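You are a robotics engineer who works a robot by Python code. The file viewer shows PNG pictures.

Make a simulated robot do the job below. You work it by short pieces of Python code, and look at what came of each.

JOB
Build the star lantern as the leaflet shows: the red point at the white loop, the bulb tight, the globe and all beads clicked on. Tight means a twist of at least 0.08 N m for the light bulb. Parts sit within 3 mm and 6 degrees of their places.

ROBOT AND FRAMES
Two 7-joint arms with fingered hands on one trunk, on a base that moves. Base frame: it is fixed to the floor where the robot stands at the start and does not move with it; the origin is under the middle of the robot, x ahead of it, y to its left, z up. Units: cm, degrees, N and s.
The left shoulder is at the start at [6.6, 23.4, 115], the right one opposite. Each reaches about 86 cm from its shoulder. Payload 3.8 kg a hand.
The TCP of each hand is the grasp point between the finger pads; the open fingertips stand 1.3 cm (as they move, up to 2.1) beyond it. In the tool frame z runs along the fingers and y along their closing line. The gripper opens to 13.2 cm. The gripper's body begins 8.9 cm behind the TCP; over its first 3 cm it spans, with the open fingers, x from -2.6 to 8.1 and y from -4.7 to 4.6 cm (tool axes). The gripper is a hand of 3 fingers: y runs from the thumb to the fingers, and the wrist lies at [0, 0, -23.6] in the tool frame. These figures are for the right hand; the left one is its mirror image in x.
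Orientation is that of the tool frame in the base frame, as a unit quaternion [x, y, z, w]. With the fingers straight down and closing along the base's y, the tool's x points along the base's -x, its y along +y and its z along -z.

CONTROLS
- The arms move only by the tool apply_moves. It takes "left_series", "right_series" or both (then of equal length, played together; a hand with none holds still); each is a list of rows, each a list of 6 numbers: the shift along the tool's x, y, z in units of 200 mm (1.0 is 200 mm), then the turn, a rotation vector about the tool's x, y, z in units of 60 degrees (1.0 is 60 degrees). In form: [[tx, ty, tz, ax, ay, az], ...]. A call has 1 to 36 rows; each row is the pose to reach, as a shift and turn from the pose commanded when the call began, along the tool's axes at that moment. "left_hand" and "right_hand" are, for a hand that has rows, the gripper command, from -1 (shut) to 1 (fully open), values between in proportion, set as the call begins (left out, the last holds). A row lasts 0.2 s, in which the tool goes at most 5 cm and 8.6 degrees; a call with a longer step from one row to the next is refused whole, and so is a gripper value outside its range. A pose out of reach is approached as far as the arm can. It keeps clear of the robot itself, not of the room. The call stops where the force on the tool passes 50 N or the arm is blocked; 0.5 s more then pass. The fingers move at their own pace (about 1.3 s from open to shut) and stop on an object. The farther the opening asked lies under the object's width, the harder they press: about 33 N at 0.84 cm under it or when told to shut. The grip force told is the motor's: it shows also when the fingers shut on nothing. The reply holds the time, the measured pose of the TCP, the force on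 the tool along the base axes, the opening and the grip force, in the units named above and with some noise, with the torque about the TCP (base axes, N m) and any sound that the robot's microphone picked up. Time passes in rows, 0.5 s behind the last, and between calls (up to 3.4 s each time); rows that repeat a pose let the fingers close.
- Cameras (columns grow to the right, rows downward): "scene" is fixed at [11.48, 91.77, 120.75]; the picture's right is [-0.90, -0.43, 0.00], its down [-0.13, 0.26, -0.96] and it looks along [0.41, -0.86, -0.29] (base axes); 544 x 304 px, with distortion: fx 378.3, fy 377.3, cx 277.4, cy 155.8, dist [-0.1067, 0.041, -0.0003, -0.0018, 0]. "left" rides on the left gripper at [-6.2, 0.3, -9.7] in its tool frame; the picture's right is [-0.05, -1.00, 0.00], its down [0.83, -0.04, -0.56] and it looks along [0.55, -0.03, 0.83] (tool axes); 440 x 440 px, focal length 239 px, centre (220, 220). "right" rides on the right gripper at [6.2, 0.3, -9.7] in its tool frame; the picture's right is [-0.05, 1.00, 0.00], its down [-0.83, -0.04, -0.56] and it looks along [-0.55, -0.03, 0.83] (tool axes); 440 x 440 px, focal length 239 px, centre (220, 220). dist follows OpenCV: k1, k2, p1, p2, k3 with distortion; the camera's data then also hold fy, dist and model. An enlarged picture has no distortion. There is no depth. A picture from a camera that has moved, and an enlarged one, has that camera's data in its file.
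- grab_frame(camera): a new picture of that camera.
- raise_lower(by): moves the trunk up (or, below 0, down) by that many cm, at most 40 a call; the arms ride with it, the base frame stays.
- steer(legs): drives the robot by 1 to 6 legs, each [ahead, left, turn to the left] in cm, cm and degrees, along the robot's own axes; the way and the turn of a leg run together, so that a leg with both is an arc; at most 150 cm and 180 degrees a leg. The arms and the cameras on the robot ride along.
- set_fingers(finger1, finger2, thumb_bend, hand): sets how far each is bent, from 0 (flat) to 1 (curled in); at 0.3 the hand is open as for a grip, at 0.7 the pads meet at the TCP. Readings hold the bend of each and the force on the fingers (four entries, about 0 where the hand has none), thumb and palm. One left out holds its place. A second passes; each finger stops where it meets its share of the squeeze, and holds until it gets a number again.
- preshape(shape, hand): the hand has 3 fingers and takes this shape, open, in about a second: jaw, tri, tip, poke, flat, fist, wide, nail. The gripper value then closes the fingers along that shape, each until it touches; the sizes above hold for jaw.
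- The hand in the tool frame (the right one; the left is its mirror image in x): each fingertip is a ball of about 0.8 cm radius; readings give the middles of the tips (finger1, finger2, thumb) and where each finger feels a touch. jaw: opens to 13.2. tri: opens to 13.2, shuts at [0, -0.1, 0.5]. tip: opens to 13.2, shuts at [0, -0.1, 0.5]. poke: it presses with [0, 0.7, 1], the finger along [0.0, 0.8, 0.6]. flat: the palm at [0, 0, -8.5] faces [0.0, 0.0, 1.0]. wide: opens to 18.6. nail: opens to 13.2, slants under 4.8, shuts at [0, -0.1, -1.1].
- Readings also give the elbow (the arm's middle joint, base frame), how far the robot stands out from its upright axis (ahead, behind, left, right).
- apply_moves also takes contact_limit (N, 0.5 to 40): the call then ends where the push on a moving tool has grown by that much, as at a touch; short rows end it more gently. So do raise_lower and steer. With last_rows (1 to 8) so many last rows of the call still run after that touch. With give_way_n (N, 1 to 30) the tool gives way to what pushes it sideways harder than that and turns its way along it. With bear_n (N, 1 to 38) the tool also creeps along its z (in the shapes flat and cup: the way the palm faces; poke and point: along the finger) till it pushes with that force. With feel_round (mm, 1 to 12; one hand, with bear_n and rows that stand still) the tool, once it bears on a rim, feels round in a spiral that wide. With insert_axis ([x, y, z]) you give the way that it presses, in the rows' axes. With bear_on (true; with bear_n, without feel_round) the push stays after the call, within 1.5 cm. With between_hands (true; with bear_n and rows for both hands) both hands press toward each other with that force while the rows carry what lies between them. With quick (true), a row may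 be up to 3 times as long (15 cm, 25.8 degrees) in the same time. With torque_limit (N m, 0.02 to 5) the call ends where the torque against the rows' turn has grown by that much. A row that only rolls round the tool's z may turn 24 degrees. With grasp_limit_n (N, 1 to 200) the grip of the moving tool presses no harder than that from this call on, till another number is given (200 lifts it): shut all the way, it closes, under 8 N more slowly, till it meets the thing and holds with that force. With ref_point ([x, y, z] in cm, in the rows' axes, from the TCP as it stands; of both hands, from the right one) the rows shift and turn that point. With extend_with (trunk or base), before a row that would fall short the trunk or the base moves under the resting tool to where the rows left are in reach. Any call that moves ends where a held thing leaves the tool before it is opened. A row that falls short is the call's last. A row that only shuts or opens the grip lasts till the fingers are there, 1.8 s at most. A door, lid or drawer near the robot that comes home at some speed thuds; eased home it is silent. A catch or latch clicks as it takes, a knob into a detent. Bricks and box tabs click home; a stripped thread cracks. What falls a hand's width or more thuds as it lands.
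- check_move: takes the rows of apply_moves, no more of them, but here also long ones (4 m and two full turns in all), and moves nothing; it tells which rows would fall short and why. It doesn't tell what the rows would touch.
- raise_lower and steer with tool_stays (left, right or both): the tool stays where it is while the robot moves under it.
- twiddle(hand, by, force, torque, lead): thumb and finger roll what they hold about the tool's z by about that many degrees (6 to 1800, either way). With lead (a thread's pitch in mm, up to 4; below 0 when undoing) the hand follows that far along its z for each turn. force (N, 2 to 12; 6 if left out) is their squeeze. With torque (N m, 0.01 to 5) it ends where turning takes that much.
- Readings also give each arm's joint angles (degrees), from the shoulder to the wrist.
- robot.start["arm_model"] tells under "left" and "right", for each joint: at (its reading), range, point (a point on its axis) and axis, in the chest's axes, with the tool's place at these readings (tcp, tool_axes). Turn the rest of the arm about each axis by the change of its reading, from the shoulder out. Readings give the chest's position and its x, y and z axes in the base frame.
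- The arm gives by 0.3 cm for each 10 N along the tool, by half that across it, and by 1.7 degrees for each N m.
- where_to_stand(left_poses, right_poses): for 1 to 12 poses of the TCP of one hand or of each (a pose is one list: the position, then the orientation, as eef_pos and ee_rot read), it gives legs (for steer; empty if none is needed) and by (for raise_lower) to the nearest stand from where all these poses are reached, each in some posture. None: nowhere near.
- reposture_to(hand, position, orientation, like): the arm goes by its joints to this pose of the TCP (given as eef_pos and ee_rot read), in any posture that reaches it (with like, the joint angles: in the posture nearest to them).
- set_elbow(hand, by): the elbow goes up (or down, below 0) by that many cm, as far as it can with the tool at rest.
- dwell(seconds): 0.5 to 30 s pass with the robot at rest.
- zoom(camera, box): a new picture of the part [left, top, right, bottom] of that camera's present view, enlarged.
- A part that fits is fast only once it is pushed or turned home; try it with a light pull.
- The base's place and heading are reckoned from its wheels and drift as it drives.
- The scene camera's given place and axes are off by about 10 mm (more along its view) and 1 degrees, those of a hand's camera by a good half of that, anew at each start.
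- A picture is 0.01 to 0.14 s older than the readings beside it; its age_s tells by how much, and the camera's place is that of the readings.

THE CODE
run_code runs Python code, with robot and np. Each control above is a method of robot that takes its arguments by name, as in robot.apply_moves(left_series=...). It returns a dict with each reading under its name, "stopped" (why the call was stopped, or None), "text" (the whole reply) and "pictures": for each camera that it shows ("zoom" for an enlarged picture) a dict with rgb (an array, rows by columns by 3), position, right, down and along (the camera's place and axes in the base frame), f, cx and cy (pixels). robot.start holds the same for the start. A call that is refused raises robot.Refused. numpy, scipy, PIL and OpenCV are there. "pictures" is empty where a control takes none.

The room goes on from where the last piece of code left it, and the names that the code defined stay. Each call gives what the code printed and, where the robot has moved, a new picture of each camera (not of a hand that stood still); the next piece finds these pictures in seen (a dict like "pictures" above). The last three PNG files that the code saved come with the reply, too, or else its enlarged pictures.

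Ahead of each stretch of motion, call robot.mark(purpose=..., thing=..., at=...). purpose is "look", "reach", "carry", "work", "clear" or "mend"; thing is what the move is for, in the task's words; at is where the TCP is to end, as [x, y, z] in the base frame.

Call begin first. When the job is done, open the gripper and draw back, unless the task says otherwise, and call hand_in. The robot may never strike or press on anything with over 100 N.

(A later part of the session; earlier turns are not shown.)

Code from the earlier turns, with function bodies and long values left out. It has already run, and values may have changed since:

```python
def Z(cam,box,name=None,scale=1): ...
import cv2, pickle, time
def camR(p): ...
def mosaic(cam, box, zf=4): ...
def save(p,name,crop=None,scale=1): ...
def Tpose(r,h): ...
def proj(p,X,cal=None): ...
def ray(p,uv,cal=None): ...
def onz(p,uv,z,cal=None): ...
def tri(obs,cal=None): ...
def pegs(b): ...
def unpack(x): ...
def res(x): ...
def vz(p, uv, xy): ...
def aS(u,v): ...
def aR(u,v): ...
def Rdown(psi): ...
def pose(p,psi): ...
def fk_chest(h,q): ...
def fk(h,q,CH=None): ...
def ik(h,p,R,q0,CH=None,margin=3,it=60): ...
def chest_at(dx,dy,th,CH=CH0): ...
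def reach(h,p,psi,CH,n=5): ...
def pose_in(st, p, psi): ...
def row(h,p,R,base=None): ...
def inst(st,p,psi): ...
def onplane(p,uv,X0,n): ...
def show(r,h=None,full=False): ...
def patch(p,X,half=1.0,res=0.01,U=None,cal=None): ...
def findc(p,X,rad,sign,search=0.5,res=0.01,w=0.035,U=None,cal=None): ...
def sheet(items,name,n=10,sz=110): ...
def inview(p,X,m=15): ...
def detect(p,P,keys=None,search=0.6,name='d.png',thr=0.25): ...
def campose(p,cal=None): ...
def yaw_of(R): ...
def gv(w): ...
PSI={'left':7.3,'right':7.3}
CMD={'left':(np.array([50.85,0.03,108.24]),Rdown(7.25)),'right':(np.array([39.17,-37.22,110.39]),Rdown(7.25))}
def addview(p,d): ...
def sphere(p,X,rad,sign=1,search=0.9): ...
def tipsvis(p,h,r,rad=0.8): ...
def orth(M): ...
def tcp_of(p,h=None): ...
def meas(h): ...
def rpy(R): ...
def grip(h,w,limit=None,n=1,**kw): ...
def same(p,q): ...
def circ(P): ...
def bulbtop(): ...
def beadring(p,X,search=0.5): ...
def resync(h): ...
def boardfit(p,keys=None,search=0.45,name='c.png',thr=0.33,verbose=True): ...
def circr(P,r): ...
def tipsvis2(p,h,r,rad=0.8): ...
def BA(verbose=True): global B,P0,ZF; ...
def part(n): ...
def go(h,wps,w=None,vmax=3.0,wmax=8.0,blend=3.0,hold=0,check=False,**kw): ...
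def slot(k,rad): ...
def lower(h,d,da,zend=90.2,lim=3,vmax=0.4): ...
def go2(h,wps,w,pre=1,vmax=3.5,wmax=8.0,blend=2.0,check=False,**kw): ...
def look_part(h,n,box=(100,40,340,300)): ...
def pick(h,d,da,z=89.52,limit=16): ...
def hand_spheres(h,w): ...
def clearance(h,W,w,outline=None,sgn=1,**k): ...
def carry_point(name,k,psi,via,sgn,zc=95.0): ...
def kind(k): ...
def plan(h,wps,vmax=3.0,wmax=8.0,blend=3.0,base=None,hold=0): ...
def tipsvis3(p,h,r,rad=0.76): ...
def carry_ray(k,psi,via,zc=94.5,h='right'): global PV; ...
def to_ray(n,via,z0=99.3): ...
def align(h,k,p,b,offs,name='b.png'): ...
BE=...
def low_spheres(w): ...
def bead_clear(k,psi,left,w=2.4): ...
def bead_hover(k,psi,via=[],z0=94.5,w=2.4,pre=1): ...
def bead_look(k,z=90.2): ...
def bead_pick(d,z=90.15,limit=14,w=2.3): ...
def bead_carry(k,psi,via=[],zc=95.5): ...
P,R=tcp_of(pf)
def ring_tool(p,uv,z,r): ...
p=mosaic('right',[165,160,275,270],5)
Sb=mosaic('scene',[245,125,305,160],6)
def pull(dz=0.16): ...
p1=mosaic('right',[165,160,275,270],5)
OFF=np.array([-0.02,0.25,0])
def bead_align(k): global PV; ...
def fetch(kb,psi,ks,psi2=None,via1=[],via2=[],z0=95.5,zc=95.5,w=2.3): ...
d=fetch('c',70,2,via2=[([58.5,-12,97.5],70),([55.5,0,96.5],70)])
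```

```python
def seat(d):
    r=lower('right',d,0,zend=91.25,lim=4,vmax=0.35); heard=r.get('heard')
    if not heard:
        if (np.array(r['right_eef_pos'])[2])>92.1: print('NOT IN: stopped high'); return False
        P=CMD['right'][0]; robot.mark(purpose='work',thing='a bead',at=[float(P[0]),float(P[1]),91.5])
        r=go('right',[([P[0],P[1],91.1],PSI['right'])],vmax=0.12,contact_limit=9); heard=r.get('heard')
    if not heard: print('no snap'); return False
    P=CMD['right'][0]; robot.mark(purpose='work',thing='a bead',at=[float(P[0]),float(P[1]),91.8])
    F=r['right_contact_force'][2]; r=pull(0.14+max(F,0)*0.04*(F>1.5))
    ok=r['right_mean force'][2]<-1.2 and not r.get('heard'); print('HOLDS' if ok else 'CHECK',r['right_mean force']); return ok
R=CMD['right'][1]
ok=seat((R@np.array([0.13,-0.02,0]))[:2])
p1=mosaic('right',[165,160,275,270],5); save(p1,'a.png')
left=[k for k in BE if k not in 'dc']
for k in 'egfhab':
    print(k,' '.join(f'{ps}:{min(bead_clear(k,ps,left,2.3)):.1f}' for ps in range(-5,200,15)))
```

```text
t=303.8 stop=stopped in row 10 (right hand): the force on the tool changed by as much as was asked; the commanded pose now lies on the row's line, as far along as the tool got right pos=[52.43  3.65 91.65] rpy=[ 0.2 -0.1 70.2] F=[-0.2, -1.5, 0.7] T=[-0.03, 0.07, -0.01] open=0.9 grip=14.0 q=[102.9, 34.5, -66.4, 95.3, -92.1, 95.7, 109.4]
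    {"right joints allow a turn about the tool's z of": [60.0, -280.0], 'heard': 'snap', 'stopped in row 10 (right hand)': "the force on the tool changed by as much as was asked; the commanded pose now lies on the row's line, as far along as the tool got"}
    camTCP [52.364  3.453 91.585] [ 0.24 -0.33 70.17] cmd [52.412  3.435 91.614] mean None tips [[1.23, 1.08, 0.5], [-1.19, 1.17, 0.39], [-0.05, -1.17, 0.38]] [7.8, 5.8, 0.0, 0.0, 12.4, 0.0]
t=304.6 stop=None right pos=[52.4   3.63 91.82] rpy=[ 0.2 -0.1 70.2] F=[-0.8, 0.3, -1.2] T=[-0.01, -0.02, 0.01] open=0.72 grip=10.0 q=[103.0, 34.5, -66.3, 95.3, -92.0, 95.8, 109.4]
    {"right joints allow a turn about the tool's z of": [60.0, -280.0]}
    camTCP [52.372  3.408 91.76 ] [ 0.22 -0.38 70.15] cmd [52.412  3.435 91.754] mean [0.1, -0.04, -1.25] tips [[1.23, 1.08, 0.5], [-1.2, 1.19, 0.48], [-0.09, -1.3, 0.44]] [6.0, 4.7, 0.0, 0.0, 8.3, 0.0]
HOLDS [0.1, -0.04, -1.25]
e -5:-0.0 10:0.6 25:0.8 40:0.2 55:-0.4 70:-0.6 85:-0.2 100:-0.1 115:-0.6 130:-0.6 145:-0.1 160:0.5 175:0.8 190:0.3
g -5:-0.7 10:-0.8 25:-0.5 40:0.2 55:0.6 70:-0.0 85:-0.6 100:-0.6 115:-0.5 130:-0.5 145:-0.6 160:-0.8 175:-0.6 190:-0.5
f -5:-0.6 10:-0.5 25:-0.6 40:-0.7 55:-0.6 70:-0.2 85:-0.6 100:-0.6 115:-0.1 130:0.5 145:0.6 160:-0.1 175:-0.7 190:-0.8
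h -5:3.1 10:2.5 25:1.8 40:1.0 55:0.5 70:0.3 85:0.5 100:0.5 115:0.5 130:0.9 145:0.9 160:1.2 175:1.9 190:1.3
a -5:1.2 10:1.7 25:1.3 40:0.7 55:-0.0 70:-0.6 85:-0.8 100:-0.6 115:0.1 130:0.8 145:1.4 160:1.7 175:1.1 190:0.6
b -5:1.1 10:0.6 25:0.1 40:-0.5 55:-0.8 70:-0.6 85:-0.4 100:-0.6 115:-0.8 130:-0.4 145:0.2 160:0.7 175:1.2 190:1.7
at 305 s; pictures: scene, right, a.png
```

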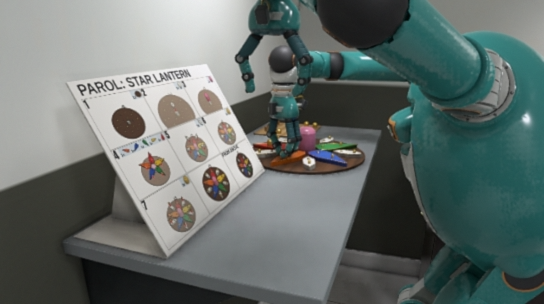

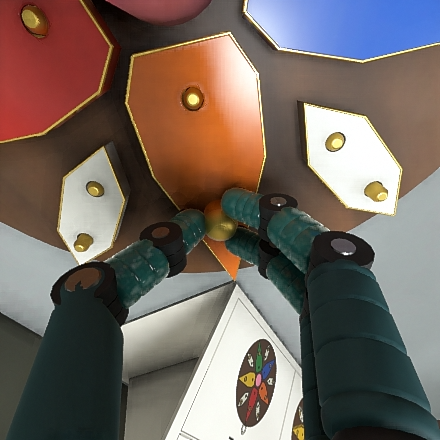

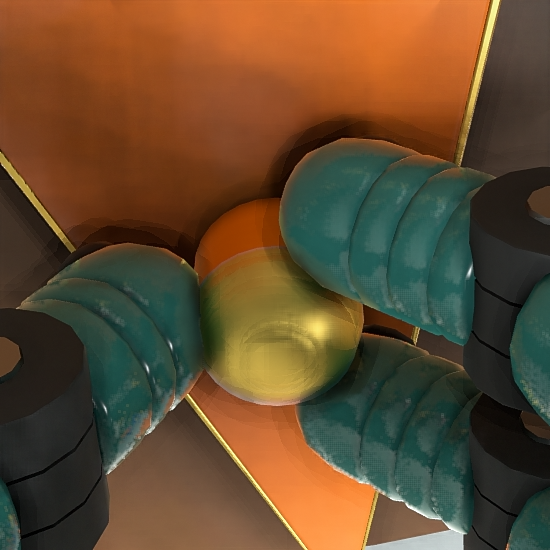

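```python
def pull(dz=0.17):
    P=CMD['right'][0]; r=go('right',[(P+[0,0,dz+0.02],PSI['right'])],vmax=0.5,hold=3); return r
d=fetch('a',150,4,via1=[([57.5,-8,99.3],90)],z0=99,via2=[([42.5,-13,98.5],150),([40.6,-3.5,97],150)])
```

```text
globe [ 3.9  4.8  6.5  6.6  6.3  5.3  3.6  2.   1.8  2.5  3.8  6.8 10.4 14.2 18.1 20.8 23.2 25.2 26.8 27.8 28.2] min 1.66 wall 13.3 leaflet 7.0
21 every row is in reach
right fingertips at the last pose, as now bent (base frame): [[60.7, -42.3, 91.9], [58.6, -41.2, 91.9], [60.9, -39.6, 92.0]]
t=310.0 stop=None right pos=[ 60.26 -40.69  92.39] rpy=[ -0.1  -0.4 150.3] F=[-0.2, -0.8, -0.1] T=[-0.01, 0.01, 0.0] open=2.17 grip=0.0 q=[77.3, 92.1, -55.4, 95.4, -82.3, 87.6, -29.2]
    {"right joints allow a turn about the tool's z of": [200.0, -140.0]}
    camTCP [ 60.092 -40.953  92.294] [ -0.25  -0.3  150.3 ] cmd [ 60.092 -40.843  92.6  ] tips [[1.19, 1.99, 0.64], [-1.18, 1.85, 0.55], [-0.06, -2.12, 0.43]]
bead [ 59.75 -40.97  90.2 ] in tool [-0.278  0.193  2.095]
t=311.6 stop=None right pos=[ 59.98 -40.42  90.12] rpy=[ -0.1  -0.4 150.2] F=[0.4, -1.0, 2.5] T=[-0.08, 0.01, -0.05] open=2.19 grip=0.1 q=[74.9, 91.5, -56.2, 96.4, -83.6, 84.6, -28.3]
    {"right joints allow a turn about the tool's z of": [200.0, -140.0]}
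    camTCP [ 59.804 -40.647  90.048] [ -0.14  -0.25 150.24] cmd [ 59.896 -40.667  90.15 ] mean None tips [[1.19, 1.99, 0.64], [-1.18, 1.85, 0.55], [-0.06, -2.12, 0.43]] [2.8, 0.1, 0.1, 0.0, 0.1, 0.1]
t=312.5 stop=None right pos=[ 59.99 -40.41  90.15] rpy=[ -0.2  -0.3 150.2] F=[0.0, -1.5, 2.2] T=[0.0, 0.02, -0.05] open=0.62 grip=12.3 q=[74.9, 91.5, -56.2, 96.5, -83.6, 84.5, -28.3]
    {"right joints allow a turn about the tool's z of": [200.0, -140.0]}
    camTCP [ 59.807 -40.643  90.082] [ -0.21  -0.2  150.24] tips [[1.18, 1.38, 0.62], [-1.22, 1.24, 0.6], [-0.01, -1.39, 0.47]] [1.4, 2.2, 0.0, 0.0, 4.2, 0.1]
[[0.81, 0.9, 0.59], [-0.82, 0.88, 0.84], [0.24, -0.96, 0.97]]
19 every row is in reach
right fingertips at the last pose, as now bent (base frame): [[41.0, -3.3, 94.0], [39.0, -1.9, 94.0], [41.3, -0.3, 94.1]]
globe [28.1 28.1 28.2 27.9 26.9 25.1 22.5 19.3 16.  12.8  9.8  7.1  5.1  4.1  3.8  4.2  5.1  5.6  6.1  6.3] min 3.8 wall 13.6 leaflet 16.42
t=316.8 stop=None right pos=[40.51 -1.65 94.68] rpy=[ -0.1  -0.4 150.2] F=[0.3, -0.5, -0.5] T=[0.01, 0.02, -0.01] open=0.79 grip=14.2 q=[103.5, 42.0, -63.7, 124.1, -84.8, 96.6, 51.7]
    {"right joints allow a turn about the tool's z of": [120.0, -220.0]}
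    camTCP [40.571 -1.629 94.515] [ -0.21  -0.41 150.19] cmd [40.587 -1.549 94.6  ] mean None tips [[1.21, 1.33, 0.54], [-1.2, 1.14, 0.49], [-0.02, -1.08, 0.4]] [6.9, 7.0, 0.0, 0.0, 12.4, 0.1]
board [-0.016 -0.058  0.035 -0.061] n 4 ['3i', '3o', '4i', '4o'] rms 0.014
peg in tool [-0.006  0.25   3.481] shift [ 0.002 -0.024]
at 317 s; pictures: scene, right, b.png, c.png, a.png
```

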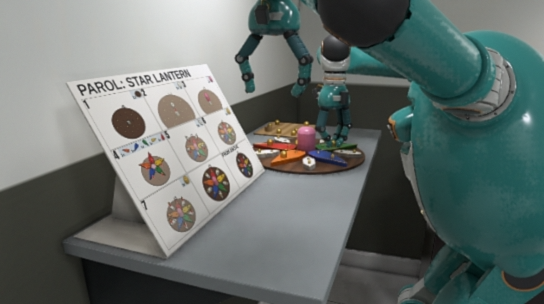

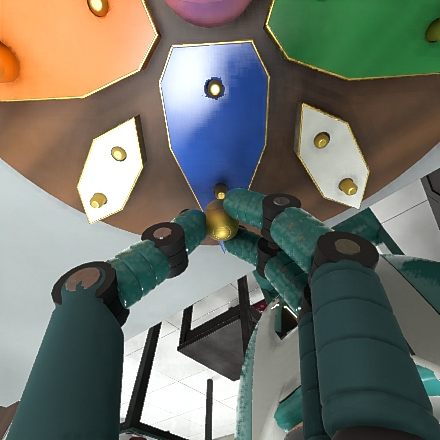

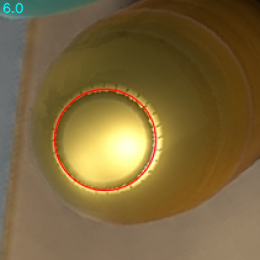

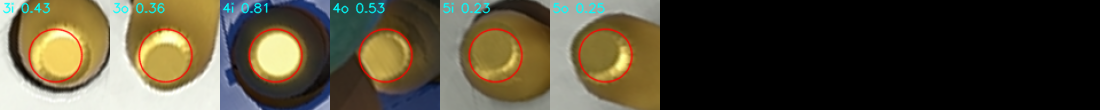

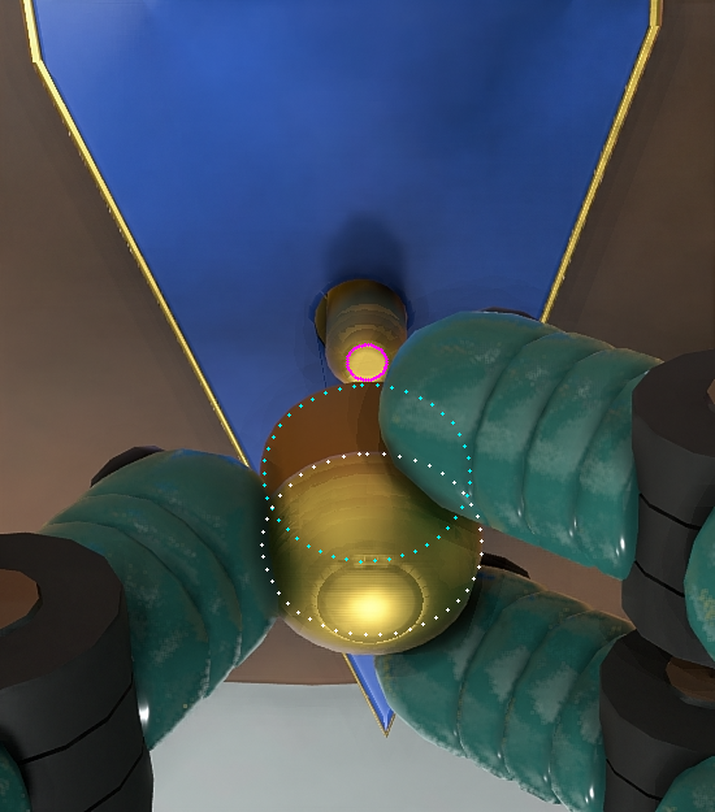

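```python
def bead_pick(d,z=90.22,limit=14,w=2.3):
    P=CMD['right'][0]; xy=P[:2]+d; ps=PSI['right']
    r=go('right',[([xy[0],xy[1],P[2]-0.6],ps),([xy[0],xy[1],z],ps)],w=w,vmax=0.5,blend=0.3,contact_limit=3)
    if r['stopped'] and CMD['right'][0][2]>z+0.25: print('STOPPED HIGH'); return None
    r=grip('right',0,limit=limit,n=2); print(r.get('right_touch')); return r
ok=seat(d)
if ok: d=fetch('b',150,6,via1=[([42.5,-13,98.5],150)],z0=97.5)
```

```text
t=319.5 stop=stopped in row 10 (right hand): the force on the tool changed by as much as was asked; the commanded pose now lies on the row's line, as far along as the tool got right pos=[40.46 -1.47 91.65] rpy=[ -0.1  -0.4 150.2] F=[-0.1, -0.9, 0.8] T=[0.03, 0.0, -0.02] open=0.83 grip=14.2 q=[102.1, 41.8, -67.2, 124.8, -88.5, 93.9, 51.9]
    {"right joints allow a turn about the tool's z of": [120.0, -220.0], 'heard': 'snap', 'stopped in row 10 (right hand)': "the force on the tool changed by as much as was asked; the commanded pose now lies on the row's line, as far along as the tool got"}
    camTCP [40.503 -1.49  91.652] [ -0.3   -0.37 150.19] cmd [40.589 -1.573 91.65 ] mean None tips [[1.18, 1.2, 0.53], [-1.2, 1.14, 0.49], [-0.02, -1.08, 0.4]] [9.2, 8.7, 0.0, 0.0, 13.4, 0.0]
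t=320.3 stop=None right pos=[40.47 -1.46 91.7 ] rpy=[ -0.4  -0.5 150.1] F=[-1.0, 0.2, -2.9] T=[0.01, 0.01, 0.01] open=0.82 grip=14.3 q=[102.2, 41.8, -67.2, 124.9, -88.4, 93.9, 51.9]
    {"right joints allow a turn about the tool's z of": [120.0, -220.0]}
    camTCP [40.512 -1.482 91.705] [ -0.33  -0.39 150.19] cmd [40.589 -1.573 91.81 ] mean [-1.16, -0.38, -2.11] tips [[1.18, 1.24, 0.53], [-1.2, 1.14, 0.49], [-0.02, -1.08, 0.4]] [8.1, 8.8, 0.0, 0.0, 12.6, 0.0]
HOLDS [-1.16, -0.38, -2.11]
globe [ 4.   4.9  6.5  6.4  6.   5.5  4.3  3.6  3.6  3.9  5.3  7.7 10.7 14.  17.4 20.8 23.8 26.3 28.3 29.6 30.1] min 3.57 wall 10.0 leaflet 14.89
21 every row is in reach
right fingertips at the last pose, as now bent (base frame): [[64.1, -42.8, 91.9], [62.1, -41.4, 91.9], [64.3, -40.1, 92.0]]
t=325.8 stop=None right pos=[ 63.63 -41.06  92.38] rpy=[ -0.3  -0.3 150.2] F=[-0.1, 0.0, -0.2] T=[0.03, 0.0, 0.0] open=2.33 grip=0.1 q=[81.1, 86.7, -56.1, 86.1, -84.5, 90.6, -32.9]
    {"right joints allow a turn about the tool's z of": [200.0, -140.0]}
    camTCP [ 63.593 -41.265  92.258] [ -0.06  -0.26 150.31] cmd [ 63.592 -41.213  92.6  ] tips [[1.17, 1.96, 0.47], [-1.18, 2.03, 0.48], [0.03, -1.96, 0.38]]
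bead [ 63.31 -41.38  90.2 ] in tool [-0.179  0.243  2.059]
t=327.4 stop=None right pos=[ 63.57 -41.07  89.92] rpy=[ -0.3  -0.3 150.2] F=[0.3, 0.0, 1.8] T=[-0.02, 0.01, 0.0] open=2.33 grip=0.0 q=[78.7, 86.2, -56.7, 86.7, -85.4, 87.6, -32.6]
    {"right joints allow a turn about the tool's z of": [200.0, -140.0]}
    camTCP [ 63.601 -41.073  90.104] [ -0.18  -0.39 150.16] cmd [ 63.457 -41.128  90.22 ] mean None tips [[1.17, 1.96, 0.47], [-1.18, 2.03, 0.48], [0.03, -1.96, 0.38]] [0.0, 1.9, 0.0, 0.0, 0.0, 0.1]
t=328.5 stop=None right pos=[ 63.57 -41.06  89.91] rpy=[ -0.2  -0.4 150.2] F=[0.3, -0.2, 1.4] T=[-0.01, 0.01, -0.02] open=0.92 grip=13.8 q=[78.7, 86.2, -56.7, 86.7, -85.4, 87.7, -32.7]
    {"right joints allow a turn about the tool's z of": [200.0, -140.0]}
    camTCP [ 63.603 -41.064  90.098] [ -0.16  -0.43 150.18] tips [[1.22, 1.28, 0.44], [-1.16, 1.36, 0.51], [0.02, -1.17, 0.46]] [3.1, 4.5, 0.0, 0.0, 6.9, 0.0]
[[0.72, 1.0, 0.46], [-0.68, 1.03, 0.72], [0.04, -0.53, 0.45]]
16 every row is in reach
right fingertips at the last pose, as now bent (base frame): [[42.6, -16.1, 94.1], [40.5, -14.9, 94.1], [42.8, -13.3, 94.2]]
globe [30.1 30.1 30.1 29.8 28.8 27.1 24.6 21.4 18.  14.6 11.2  8.3  6.   4.5  3.7  3.4  3.4] min 3.41 wall 10.1 leaflet 25.32
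t=332.1 stop=None right pos=[ 42.24 -14.31  94.64] rpy=[ -0.2  -0.2 150.2] F=[0.7, -0.4, 1.2] T=[0.01, 0.0, 0.01] open=0.92 grip=14.4 q=[93.8, 67.5, -56.0, 137.0, -81.0, 95.6, 38.4]
    {"right joints allow a turn about the tool's z of": [130.0, -210.0]}
    camTCP [ 42.046 -14.391  94.627] [ -0.2   -0.42 150.21] cmd [ 42.11  -14.414  94.6  ] mean None tips [[1.19, 1.18, 0.49], [-1.21, 1.19, 0.47], [0.03, -1.1, 0.38]] [5.2, 6.3, 0.1, 0.1, 11.5, 0.0]
board [-0.115  0.053 -0.023  0.061] n 6 ['4i', '5o', '6i', '6o', '7i', '8i'] rms 0.019
peg in tool [-0.059  0.261  3.471] shift [-0.049 -0.008]
at 332 s; pictures: scene, right, b.png, c.png, a.png
```

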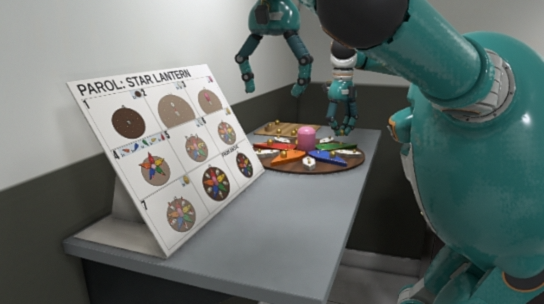

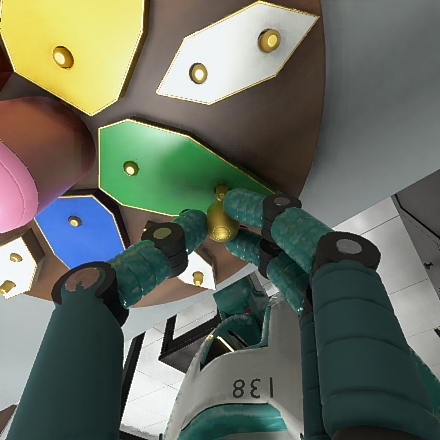

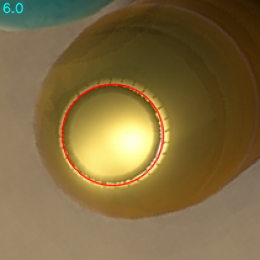

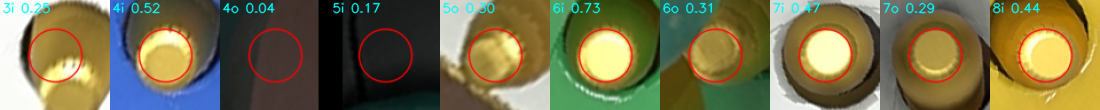

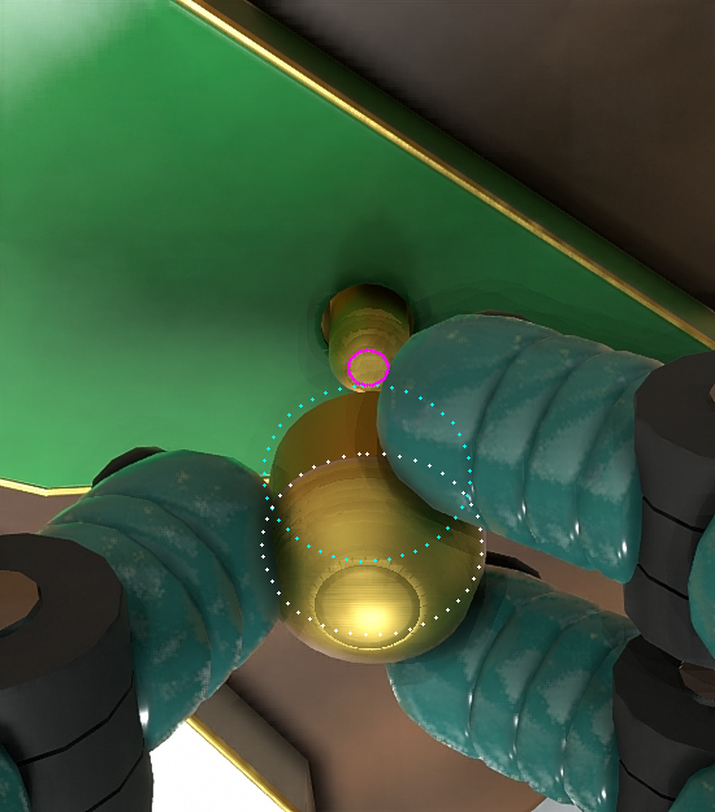

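```python
R=CMD['right'][1]
ok=seat((R@np.array([-0.02,-0.04,0]))[:2])
left=[k for k in BE if k not in 'dcab']
for k in 'ef': print(k,' '.join(f'{ps}:{min(bead_clear(k,ps,left,2.3)):.2f}' for ps in range(120,200,6)))
if ok: d=fetch('e',170,8,z0=95.5)
```

```text
t=334.8 stop=stopped in row 10 (right hand): the force on the tool changed by as much as was asked; the commanded pose now lies on the row's line, as far along as the tool got right pos=[ 42.22 -14.16  91.55] rpy=[ -0.3  -0.3 150.2] F=[-0.3, -0.8, 1.3] T=[0.03, 0.01, 0.01] open=0.95 grip=14.1 q=[90.1, 66.5, -58.4, 137.6, -86.5, 93.8, 38.3]
    {"right joints allow a turn about the tool's z of": [130.0, -210.0], 'heard': 'snap', 'stopped in row 10 (right hand)': "the force on the tool changed by as much as was asked; the commanded pose now lies on the row's line, as far along as the tool got"}
    camTCP [ 42.127 -14.422  91.541] [ -0.23  -0.36 150.21] cmd [ 42.113 -14.369  91.547] mean None tips [[1.19, 1.18, 0.49], [-1.21, 1.19, 0.47], [-0.04, -1.03, 0.27]] [6.4, 7.4, 0.1, 0.0, 12.3, 0.1]
t=335.6 stop=None right pos=[ 42.23 -14.16  91.6 ] rpy=[ -0.3  -0.3 150.2] F=[-0.8, -0.4, -2.5] T=[0.01, -0.04, 0.01] open=0.95 grip=14.2 q=[90.1, 66.6, -58.4, 137.6, -86.4, 93.8, 38.3]
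    {"right joints allow a turn about the tool's z of": [130.0, -210.0]}
    camTCP [ 42.134 -14.429  91.583] [ -0.24  -0.39 150.21] cmd [ 42.113 -14.369  91.707] mean [-0.11, -0.07, -1.89] tips [[1.19, 1.18, 0.49], [-1.21, 1.19, 0.47], [-0.04, -1.03, 0.27]] [6.3, 7.5, 0.0, 0.0, 12.2, 0.1]
HOLDS [-0.11, -0.07, -1.89]
e 120:-0.68 126:-0.67 132:-0.57 138:-0.40 144:-0.18 150:0.07 156:0.33 162:0.61 168:0.89 174:0.86 180:0.66 186:0.44 192:0.20 198:-0.05
f 120:0.09 126:0.33 132:0.58 138:0.77 144:0.61 150:0.33 156:0.06 162:-0.21 168:-0.46 174:-0.67 180:-0.82 186:-0.84 192:-0.84 198:-0.71
globe [ 2.4  2.5  2.9  3.   3.   3.1  4.   5.8  8.1 10.2 12.1 13.6 14.5 14.8] min 2.42 wall 11.9 leaflet 24.17
14 every row is in reach
right fingertips at the last pose, as now bent (base frame): [[60.1, -29.0, 92.1], [57.8, -28.6, 92.0], [59.3, -26.5, 92.2]]
t=339.7 stop=None right pos=[ 59.16 -27.57  92.37] rpy=[ -0.3  -0.  170.1] F=[0.0, -0.1, -0.4] T=[0.0, 0.0, -0.01] open=2.38 grip=0.0 q=[82.8, 78.7, -53.3, 104.9, -87.3, 93.7, -26.8]
    {"right joints allow a turn about the tool's z of": [200.0, -140.0]}
    camTCP [ 59.18  -27.687  92.476] [ -0.36  -0.13 170.06] cmd [ 59.063 -27.737  92.6  ] tips [[1.18, 1.83, 0.59], [-1.15, 1.89, 0.43], [-0.04, -2.0, 0.47]]
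bead [ 58.87 -27.83  90.2 ] in tool [-0.276  0.209  2.276]
t=341.3 stop=None right pos=[ 58.9  -27.44  90.19] rpy=[ -0.3  -0.  170. ] F=[0.7, -0.6, -0.2] T=[0.01, 0.01, 0.02] open=2.38 grip=0.0 q=[81.7, 78.7, -55.7, 105.8, -88.6, 90.4, -26.3]
    {"right joints allow a turn about the tool's z of": [190.0, -140.0]}
    camTCP [ 59.003 -27.662  90.17 ] [ -0.3    0.02 170.08] cmd [ 58.818 -27.653  90.22 ] mean None tips [[1.18, 1.83, 0.59], [-1.15, 1.89, 0.43], [-0.04, -2.0, 0.47]] [0.1, 0.0, 0.1, 0.1, 0.0, 0.0]
t=342.6 stop=None right pos=[ 58.9  -27.45  90.21] rpy=[ -0.3  -0.  170. ] F=[-0.1, -0.3, -0.6] T=[0.02, -0.01, 0.0] open=1.03 grip=13.7 q=[81.7, 78.8, -55.7, 105.9, -88.6, 90.4, -26.3]
    {"right joints allow a turn about the tool's z of": [190.0, -140.0]}
    camTCP [ 59.009 -27.672  90.186] [ -0.3    0.05 170.07] tips [[1.23, 1.3, 0.51], [-1.19, 0.9, 0.35], [0.04, -1.1, 0.31]] [6.7, 4.8, 0.0, 0.0, 10.4, 0.0]
[[0.69, 1.02, 0.52], [-0.7, 0.75, 0.58], [0.04, -0.44, 0.45]]
10 every row is in reach
right fingertips at the last pose, as now bent (base frame): [[55.8, -18.3, 94.1], [53.5, -17.5, 94.2], [55.0, -15.7, 94.3]]
globe [14.8 14.8 14.8 14.7 13.9 12.6 10.5  8.5  6.8  5.5  4.7] min 4.33 wall 12.1 leaflet 24.23
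t=345.0 stop=None right pos=[ 54.87 -16.89  94.63] rpy=[ -0.2  -0.  170.1] F=[0.3, -0.7, 0.1] T=[-0.02, 0.02, 0.03] open=0.88 grip=13.5 q=[91.2, 67.0, -54.9, 112.7, -86.3, 98.6, -6.3]
    {"right joints allow a turn about the tool's z of": [180.0, -160.0]}
    camTCP [ 54.779 -16.937  94.581] [ -0.3    0.   170.12] cmd [ 54.737 -16.905  94.6  ] mean None tips [[1.23, 1.3, 0.51], [-1.19, 0.9, 0.35], [0.04, -1.1, 0.31]] [8.0, 5.2, 0.0, 0.0, 10.7, 0.1]
board [-0.034 -0.009 -0.023  0.003] n 7 ['0i', '2i', '5o', '6i', '7i', '9i', '9o'] rms 0.023
peg in tool [-0.104  0.26   3.482] shift [-0.088 -0.015]
at 345 s; pictures: scene, right, b.png, c.png, a.png
```

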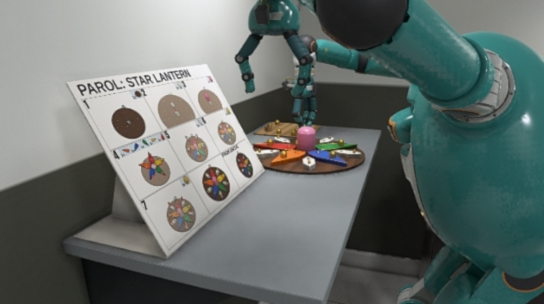

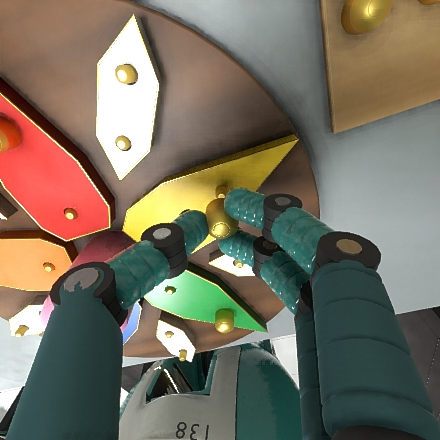

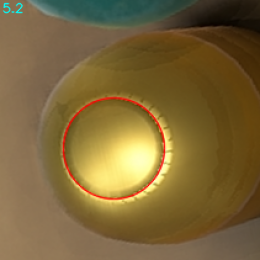

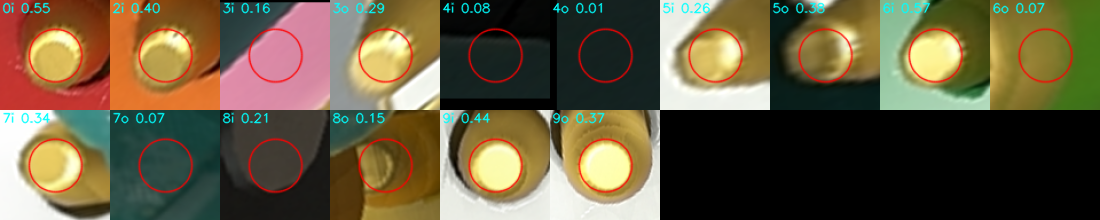

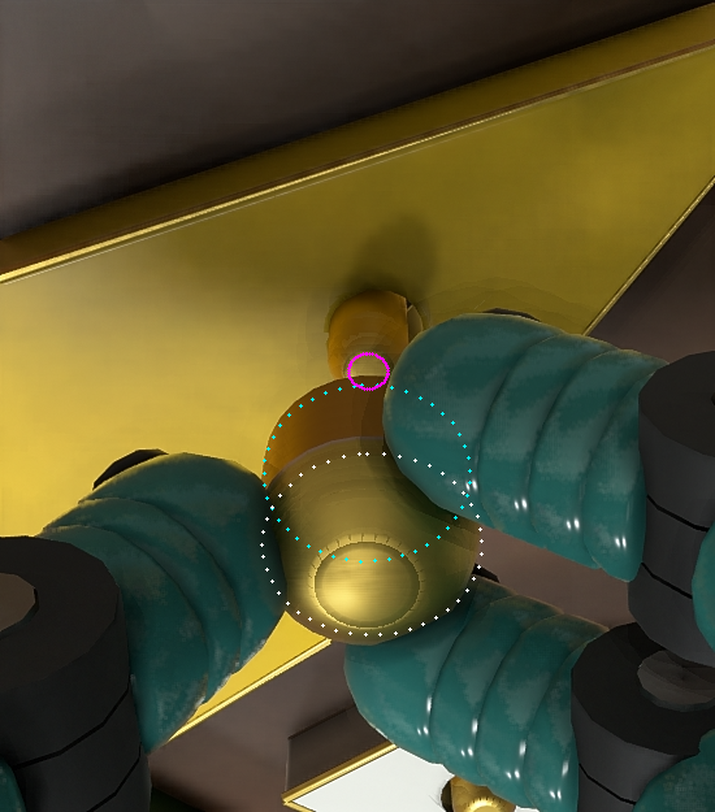

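```python
R=CMD['right'][1]
ok=seat((R@np.array([-0.22,-0.01,0]))[:2])
def bead_look(k,z=90.28):
    p=mosaic('right',[150,110,290,250],4); P,R=tcp_of(p)
    uv,sc,Xn,vis=beadring(p,np.r_[BE[k],z],0.45); sheet([(f'{sc:.1f}',vis)],'b.png',1,260)
    t=R.T@(Xn-P); print('bead',Xn,'in tool',t); return (R@np.r_[(t-OFF)[:2]*[0.7,1],0])[:2]
left=[k for k in BE if k not in 'dcabe']
for k in 'fgh': print(k,' '.join(f'{ps}:{min(bead_clear(k,ps,left,2.3)):.2f}' for ps in range(0,200,12)))
p1=mosaic('right',[165,160,275,270],5); save(p1,'a.png')
```

```text
t=347.8 stop=stopped in row 11 (right hand): the force on the tool changed by as much as was asked; the commanded pose now lies on the row's line, as far along as the tool got right pos=[ 54.67 -16.86  91.77] rpy=[ -0.3  -0.  170. ] F=[1.1, -2.0, 1.5] T=[0.06, -0.01, 0.02] open=0.87 grip=14.0 q=[88.5, 66.6, -57.1, 113.5, -89.4, 95.3, -6.3]
    {"right joints allow a turn about the tool's z of": [170.0, -160.0], 'heard': 'snap', 'stopped in row 11 (right hand)': "the force on the tool changed by as much as was asked; the commanded pose now lies on the row's line, as far along as the tool got"}
    camTCP [ 54.662 -16.895  91.695] [ -0.26   0.06 169.94] cmd [ 54.522 -16.857  91.736] mean None tips [[1.23, 1.3, 0.51], [-1.19, 0.9, 0.35], [0.04, -1.1, 0.31]] [10.0, 6.1, 0.0, 0.1, 10.9, 0.0]
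t=348.7 stop=None right pos=[ 54.66 -16.89  91.81] rpy=[ -0.4   0.1 170. ] F=[1.9, 0.2, -1.2] T=[0.01, -0.03, -0.01] open=0.92 grip=14.2 q=[88.4, 66.7, -57.0, 113.7, -89.3, 95.3, -6.2]
    {"right joints allow a turn about the tool's z of": [170.0, -160.0]}
    camTCP [ 54.645 -16.919  91.744] [ -0.3    0.07 169.93] cmd [ 54.522 -16.857  91.896] mean [2.26, 0.58, -0.97] tips [[1.23, 1.3, 0.51], [-1.19, 0.9, 0.35], [0.04, -1.1, 0.31]] [9.4, 4.0, 0.0, 0.0, 11.0, 0.0]
CHECK [2.26, 0.58, -0.97]
f 0:-0.58 12:-0.54 24:-0.64 36:-0.77 48:-0.57 60:-0.15 72:0.30 84:0.71 96:1.14 108:1.40 120:1.20 132:1.16 144:0.61 156:0.06 168:-0.46 180:-0.82 192:-0.84
g 0:-0.82 12:-0.84 24:-0.51 36:-0.00 48:0.55 60:1.10 72:0.99 84:0.76 96:0.79 108:0.76 120:0.35 132:-0.09 144:-0.53 156:-0.76 168:-0.65 180:-0.58 192:-0.54
h 0:2.94 12:2.44 24:1.82 36:1.23 48:0.73 60:0.41 72:0.33 84:0.52 96:0.61 108:0.42 120:0.56 132:0.99 144:0.94 156:1.12 168:1.55 180:1.78 192:1.21
at 349 s; pictures: scene, right, a.png
```

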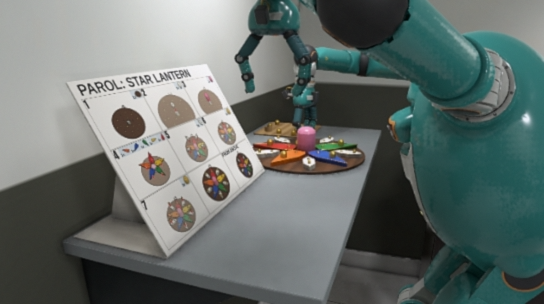

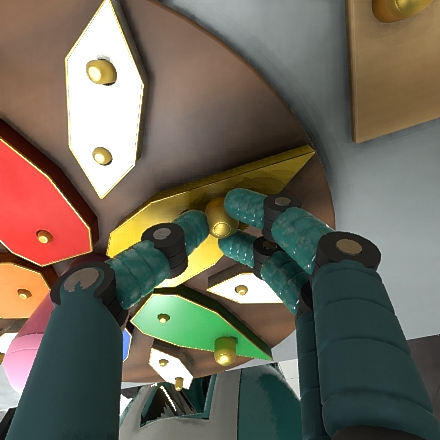

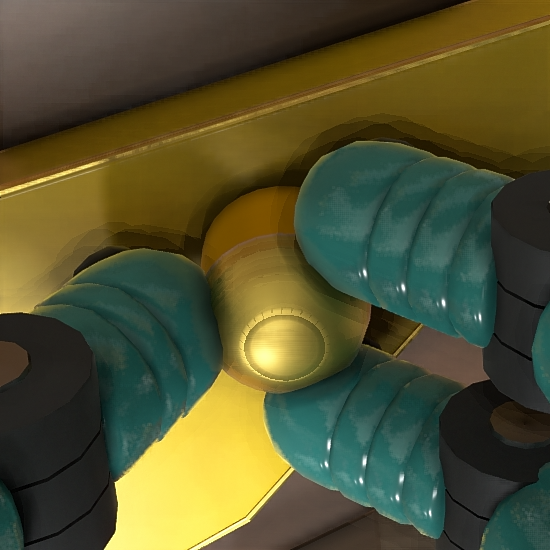

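```python
d=fetch('f',110,3,z0=95.5,via2=[([48,-12,99.3],110),([44.5,3,99],110)],zc=96)
Sb=mosaic('scene',[245,105,375,180],6); save(Sb,'c.png',scale=1.6)
```

```text
globe [ 3.4  3.5  4.   5.   6.3  8.  10.1 12.4 14.7 16.7 18.  19.  19.7 20.2 20.4] min 3.43 wall 10.5 leaflet 23.61
15 every row is in reach
right fingertips at the last pose, as now bent (base frame): [[62.1, -30.8, 92.0], [61.6, -28.4, 92.1], [63.9, -28.9, 92.2]]
t=352.9 stop=None right pos=[ 62.87 -29.24  92.62] rpy=[  0.2  -0.3 109.9] F=[0.6, -0.1, 0.4] T=[0.0, -0.02, -0.01] open=2.37 grip=0.1 q=[85.0, 76.0, -55.3, 94.5, -88.2, 94.4, 25.8]
    {"right joints allow a turn about the tool's z of": [140.0, -190.0]}
    camTCP [ 62.919 -29.331  92.629] [  0.24  -0.36 109.88] cmd [ 62.812 -29.403  92.6  ] tips [[1.19, 2.0, 0.49], [-1.2, 1.93, 0.52], [-0.01, -1.96, 0.39]]
bead [ 62.61 -29.22  90.28] in tool [-0.195  0.244  2.351]
t=354.6 stop=None right pos=[ 62.86 -29.1   90.12] rpy=[  0.1  -0.3 109.9] F=[-0.4, 0.3, -0.6] T=[0.04, -0.02, -0.01] open=2.37 grip=0.1 q=[82.7, 75.3, -56.0, 94.9, -89.8, 91.7, 25.9]
    {"right joints allow a turn about the tool's z of": [140.0, -190.0]}
    camTCP [ 62.788 -29.369  90.174] [  0.22  -0.42 110.08] cmd [ 62.776 -29.286  90.22 ] mean None tips [[1.19, 2.0, 0.49], [-1.2, 1.93, 0.52], [-0.01, -1.96, 0.39]] [0.0, 0.1, 0.0, 0.0, 0.0, 0.1]
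t=355.9 stop=None right pos=[ 62.95 -29.26  90.25] rpy=[  0.1  -0.3 109.9] F=[-0.5, -0.1, 0.8] T=[-0.01, 0.0, -0.02] open=1.02 grip=13.9 q=[82.8, 75.3, -56.0, 94.8, -89.8, 91.8, 25.9]
    {"right joints allow a turn about the tool's z of": [140.0, -190.0]}
    camTCP [ 62.791 -29.367  90.225] [  0.21  -0.42 110.07] tips [[1.22, 1.22, 0.47], [-1.16, 1.06, 0.49], [0.02, -1.26, 0.31]] [6.6, 5.9, 0.1, 0.0, 10.8, 0.0]
[[0.72, 0.79, 0.54], [-0.7, 0.89, 0.5], [0.0, -0.58, 0.48]]
19 every row is in reach
right fingertips at the last pose, as now bent (base frame): [[43.8, 4.0, 94.2], [43.1, 6.3, 94.2], [45.7, 6.0, 94.4]]
globe [20.2 20.2 20.2 20.  19.1 17.4 15.  11.9  8.6  5.6  3.4  1.5  1.2  1.4  3.3  5.2  6.8  7.9  8.6  8. ] min 1.14 wall 10.9 leaflet 9.57
t=360.2 stop=None right pos=[44.58  5.64 94.72] rpy=[  0.2  -0.3 109.9] F=[0.5, -0.1, 0.1] T=[0.02, 0.0, 0.04] open=1.02 grip=14.1 q=[108.8, 32.1, -68.1, 105.8, -86.0, 94.7, 84.4]
    {"right joints allow a turn about the tool's z of": [90.0, -250.0]}
    camTCP [44.391  5.504 94.694] [  0.16  -0.41 110.05] cmd [44.514  5.482 94.6  ] mean None tips [[1.22, 1.22, 0.47], [-1.16, 1.06, 0.49], [0.02, -1.26, 0.31]] [6.3, 6.0, 0.0, 0.1, 10.4, 0.1]
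board [-0.05  0.02 -0.   -0.  ] n 1 ['3i'] rms 0.0
peg in tool [0.032 0.173 3.599] shift [ 0.071 -0.029]
at 360 s; pictures: scene, right, b.png, a.png, c.png
```

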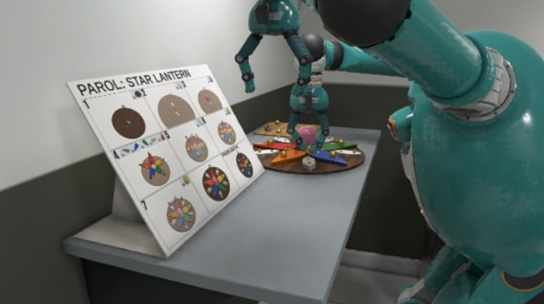

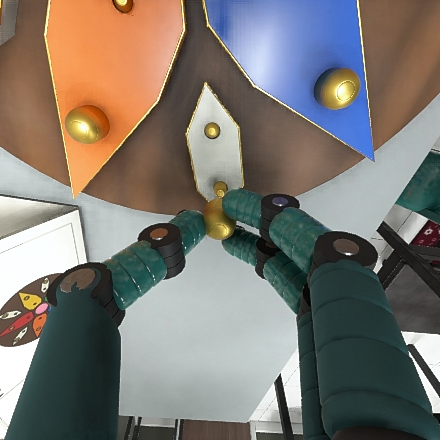

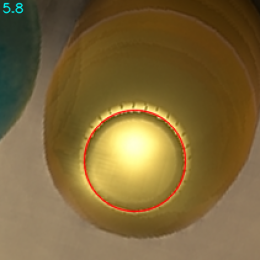

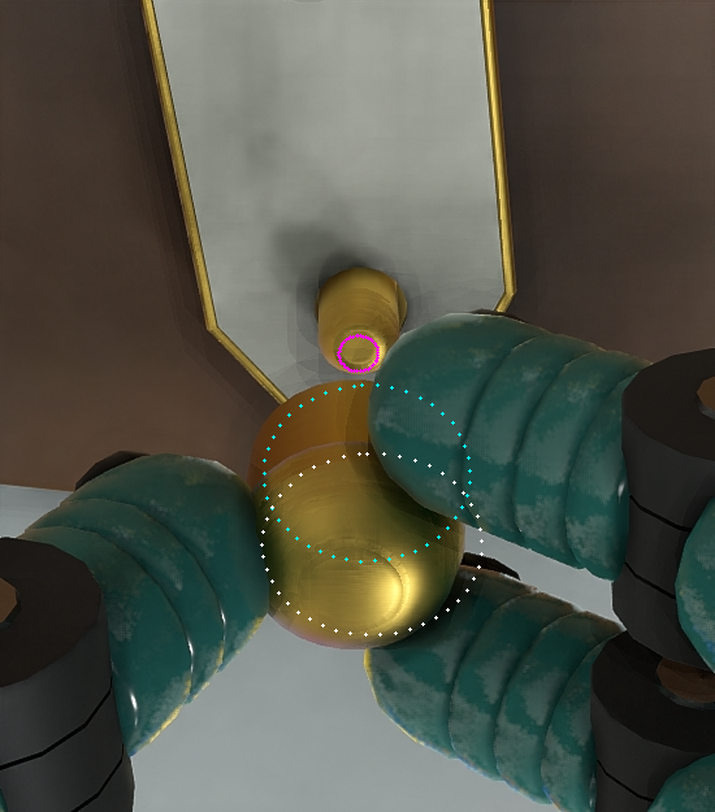

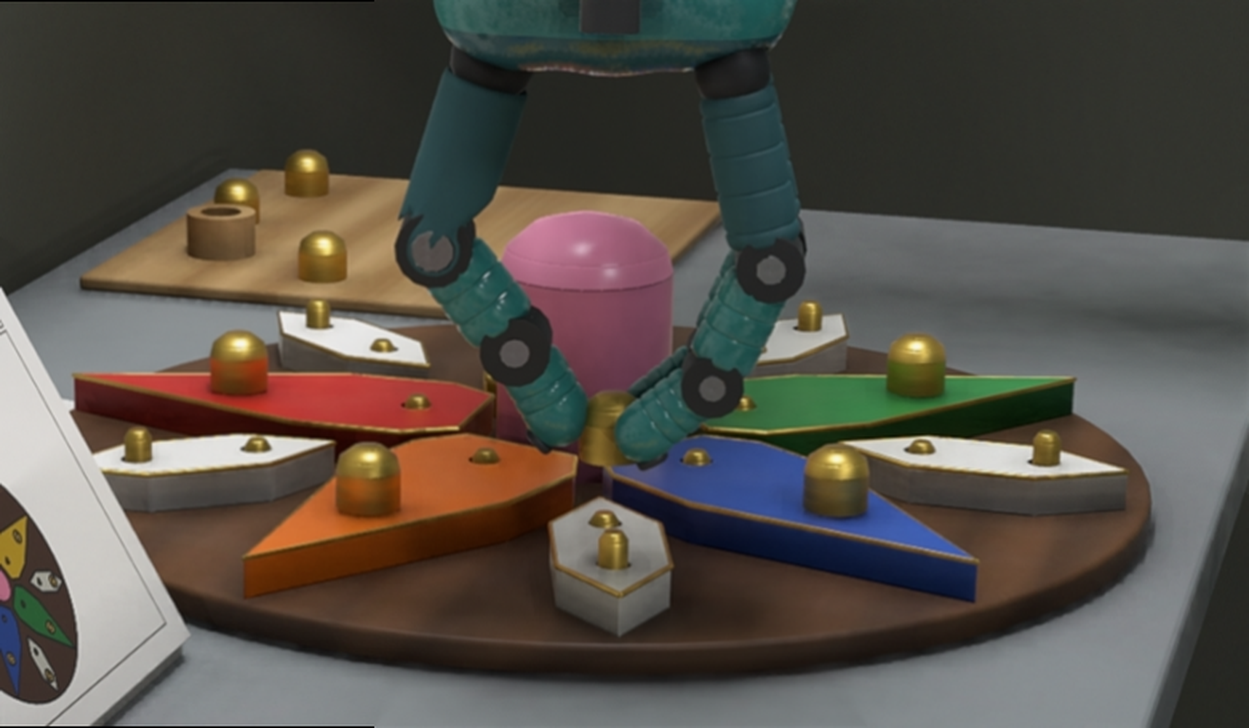

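```python
def pull(dz=0.17):
    P=CMD['right'][0]; r=go('right',[(P+[0,0,dz+0.05],PSI['right'])],vmax=0.5,hold=3); return r
R=CMD['right'][1]
ok=seat((R@np.array([0.0,0.06,0]))[:2])
left=[k for k in BE if k not in 'dcabef']
for k in 'gh': print(k,' '.join(f'{ps}:{min(bead_clear(k,ps,left,2.3)):.2f}' for ps in range(0,200,12)))
Lz=mosaic('left',[220,335,310,390],6); save(Lz,'d.png')
```

```text
t=362.9 stop=stopped in row 10 (right hand): the force on the tool changed by as much as was asked; the commanded pose now lies on the row's line, as far along as the tool got right pos=[44.48  5.56 91.8 ] rpy=[  0.1  -0.3 109.9] F=[0.3, -1.0, 0.2] T=[-0.04, 0.0, -0.03] open=1.03 grip=14.0 q=[106.2, 31.7, -70.3, 106.5, -89.3, 92.6, 84.5]
    {"right joints allow a turn about the tool's z of": [80.0, -250.0], 'heard': 'snap', 'stopped in row 10 (right hand)': "the force on the tool changed by as much as was asked; the commanded pose now lies on the row's line, as far along as the tool got"}
    camTCP [44.315  5.39  91.758] [  0.12  -0.35 110.  ] cmd [44.457  5.462 91.777] mean None tips [[1.22, 1.22, 0.47], [-1.18, 0.98, 0.49], [-0.06, -1.28, 0.31]] [8.1, 6.5, 0.0, 0.0, 11.4, 0.1]
t=363.8 stop=None right pos=[44.47  5.55 91.84] rpy=[  0.1  -0.3 109.9] F=[-0.2, -0.8, -1.8] T=[0.01, -0.02, 0.0] open=1.04 grip=13.9 q=[106.2, 31.7, -70.3, 106.5, -89.2, 92.6, 84.6]
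    {"right joints allow a turn about the tool's z of": [80.0, -250.0]}
    camTCP [44.302  5.371 91.799] [  0.15  -0.37 109.99] cmd [44.457  5.462 91.967] mean [-0.18, -0.58, -1.94] tips [[1.22, 1.22, 0.47], [-1.18, 0.98, 0.49], [-0.06, -1.28, 0.31]] [7.7, 6.6, 0.0, 0.0, 10.2, 0.1]
HOLDS [-0.18, -0.58, -1.94]
g 0:3.04 12:3.47 24:3.27 36:2.66 48:2.04 60:1.46 72:0.99 84:0.76 96:0.79 108:1.09 120:1.60 132:2.19 144:2.81 156:3.40 168:3.37 180:2.94 192:2.54
h 0:2.94 12:2.44 24:1.82 36:1.23 48:0.73 60:0.41 72:0.33 84:0.52 96:0.61 108:0.42 120:0.56 132:0.99 144:1.60 156:2.17 168:2.22 180:1.78 192:1.21
at 364 s; pictures: scene, right, d.png
```

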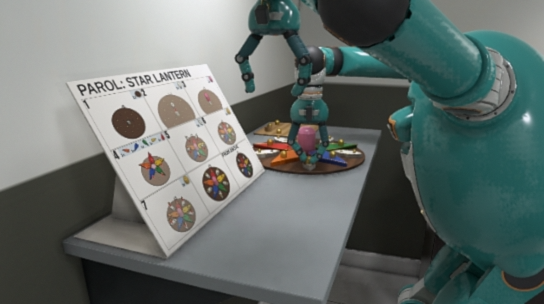

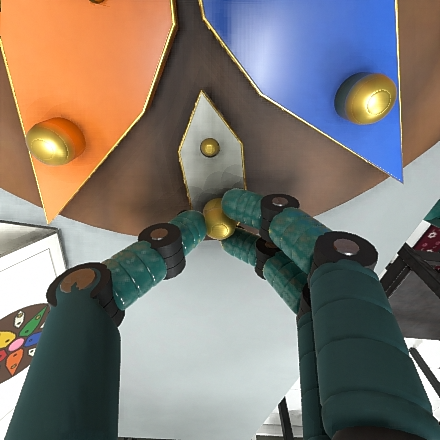

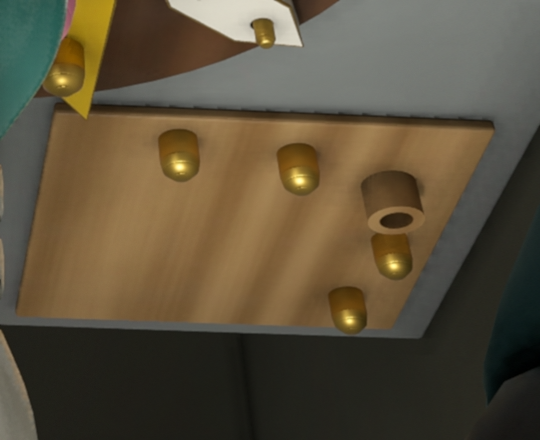

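```python
d=fetch('g',125,5,via1=[([53,-11,99.3],117)],z0=99.3,via2=[([41,-14,96.5],125)],zc=96)
```

```text
globe [ 5.5  6.2  7.6  9.4  9.1  8.2  6.5  4.1  1.6  1.2  1.2  2.1  5.2  8.6 11.7 14.2 16.2 17.4 17.9] min 1.17 wall 11.0 leaflet 8.1
19 every row is in reach
right fingertips at the last pose, as now bent (base frame): [[62.2, -27.4, 91.9], [60.9, -25.3, 91.9], [63.4, -25.0, 92.1]]
t=368.8 stop=None right pos=[ 62.41 -25.74  92.48] rpy=[  0.1  -0.5 125.1] F=[0.4, 0.8, -0.2] T=[0.03, 0.0, -0.01] open=2.24 grip=0.1 q=[89.8, 73.3, -61.1, 95.9, -87.0, 92.4, 15.6]
    {"right joints allow a turn about the tool's z of": [150.0, -180.0]}
    camTCP [ 62.565 -25.848  92.472] [  0.12  -0.48 125.15] cmd [ 62.376 -25.833  92.6  ] tips [[1.24, 1.97, 0.5], [-1.14, 2.06, 0.49], [-0.01, -2.09, 0.42]]
bead [ 62.21 -25.85  90.28] in tool [-0.185  0.287  2.194]
t=370.8 stop=stopped in row 6 (right hand): the force on the tool changed by as much as was asked; the commanded pose now lies on the row's line, as far along as the tool got right pos=[ 62.45 -25.58  90.05] rpy=[  0.   -0.5 125.1] F=[0.5, 0.1, 0.6] T=[0.01, 0.0, 0.0] open=2.24 grip=0.0 q=[87.5, 72.7, -61.8, 96.4, -88.8, 89.9, 15.9]
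    {"right joints allow a turn about the tool's z of": [150.0, -180.0], 'stopped in row 6 (right hand)': "the force on the tool changed by as much as was asked; the commanded pose now lies on the row's line, as far along as the tool got"}
    camTCP [ 62.439 -25.782  90.022] [  0.18  -0.48 125.12] cmd [ 62.279 -25.76   90.22 ] mean None tips [[1.24, 1.97, 0.5], [-1.14, 2.06, 0.49], [-0.01, -2.09, 0.42]] [0.1, 0.0, 0.1, 0.0, 0.9, 0.1]
t=372.1 stop=None right pos=[ 62.43 -25.61  90.02] rpy=[  0.1  -0.5 125.1] F=[-0.5, 0.0, 0.6] T=[-0.03, 0.0, 0.01] open=0.85 grip=14.0 q=[87.5, 72.7, -61.8, 96.4, -88.7, 90.0, 15.9]
    {"right joints allow a turn about the tool's z of": [150.0, -180.0]}
    camTCP [ 62.421 -25.807  89.982] [  0.24  -0.48 125.11] tips [[1.18, 1.18, 0.51], [-1.2, 1.25, 0.5], [-0.01, -1.13, 0.24]] [6.0, 7.2, 0.0, 0.0, 12.3, 0.1]
[[0.67, 0.88, 0.32], [-0.68, 0.88, 0.55], [0.01, -0.48, 0.38]]
15 every row is in reach
right fingertips at the last pose, as now bent (base frame): [[36.3, -10.2, 94.0], [34.9, -8.3, 94.1], [37.5, -7.9, 94.2]]
globe [17.7 17.7 17.7 17.4 16.5 15.  13.  10.6  7.6  5.3  4.   4.   4.4  5.1  5.7  6.2] min 3.95 wall 11.4 leaflet 23.74
t=375.6 stop=None right pos=[36.57 -8.59 94.5 ] rpy=[  0.1  -0.4 125.1] F=[-0.2, 0.4, -0.3] T=[0.01, -0.04, 0.01] open=0.81 grip=14.0 q=[102.2, 53.7, -61.8, 140.4, -80.5, 94.0, 81.9]
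    {"right joints allow a turn about the tool's z of": [90.0, -250.0]}
    camTCP [36.511 -8.713 94.445] [  0.05  -0.5  125.06] cmd [36.547 -8.638 94.6  ] mean None tips [[1.18, 1.18, 0.51], [-1.2, 1.25, 0.5], [0.04, -1.05, 0.33]] [6.5, 7.9, 0.1, 0.1, 12.6, 0.0]
board [-0.04  -0.108  0.088  0.008] n 3 ['4i', '5i', '6i'] rms 0.001
peg in tool [0.052 0.279 3.342] shift [ 0.001 -0.087]
at 376 s; pictures: scene, right, b.png, c.png, a.png
```

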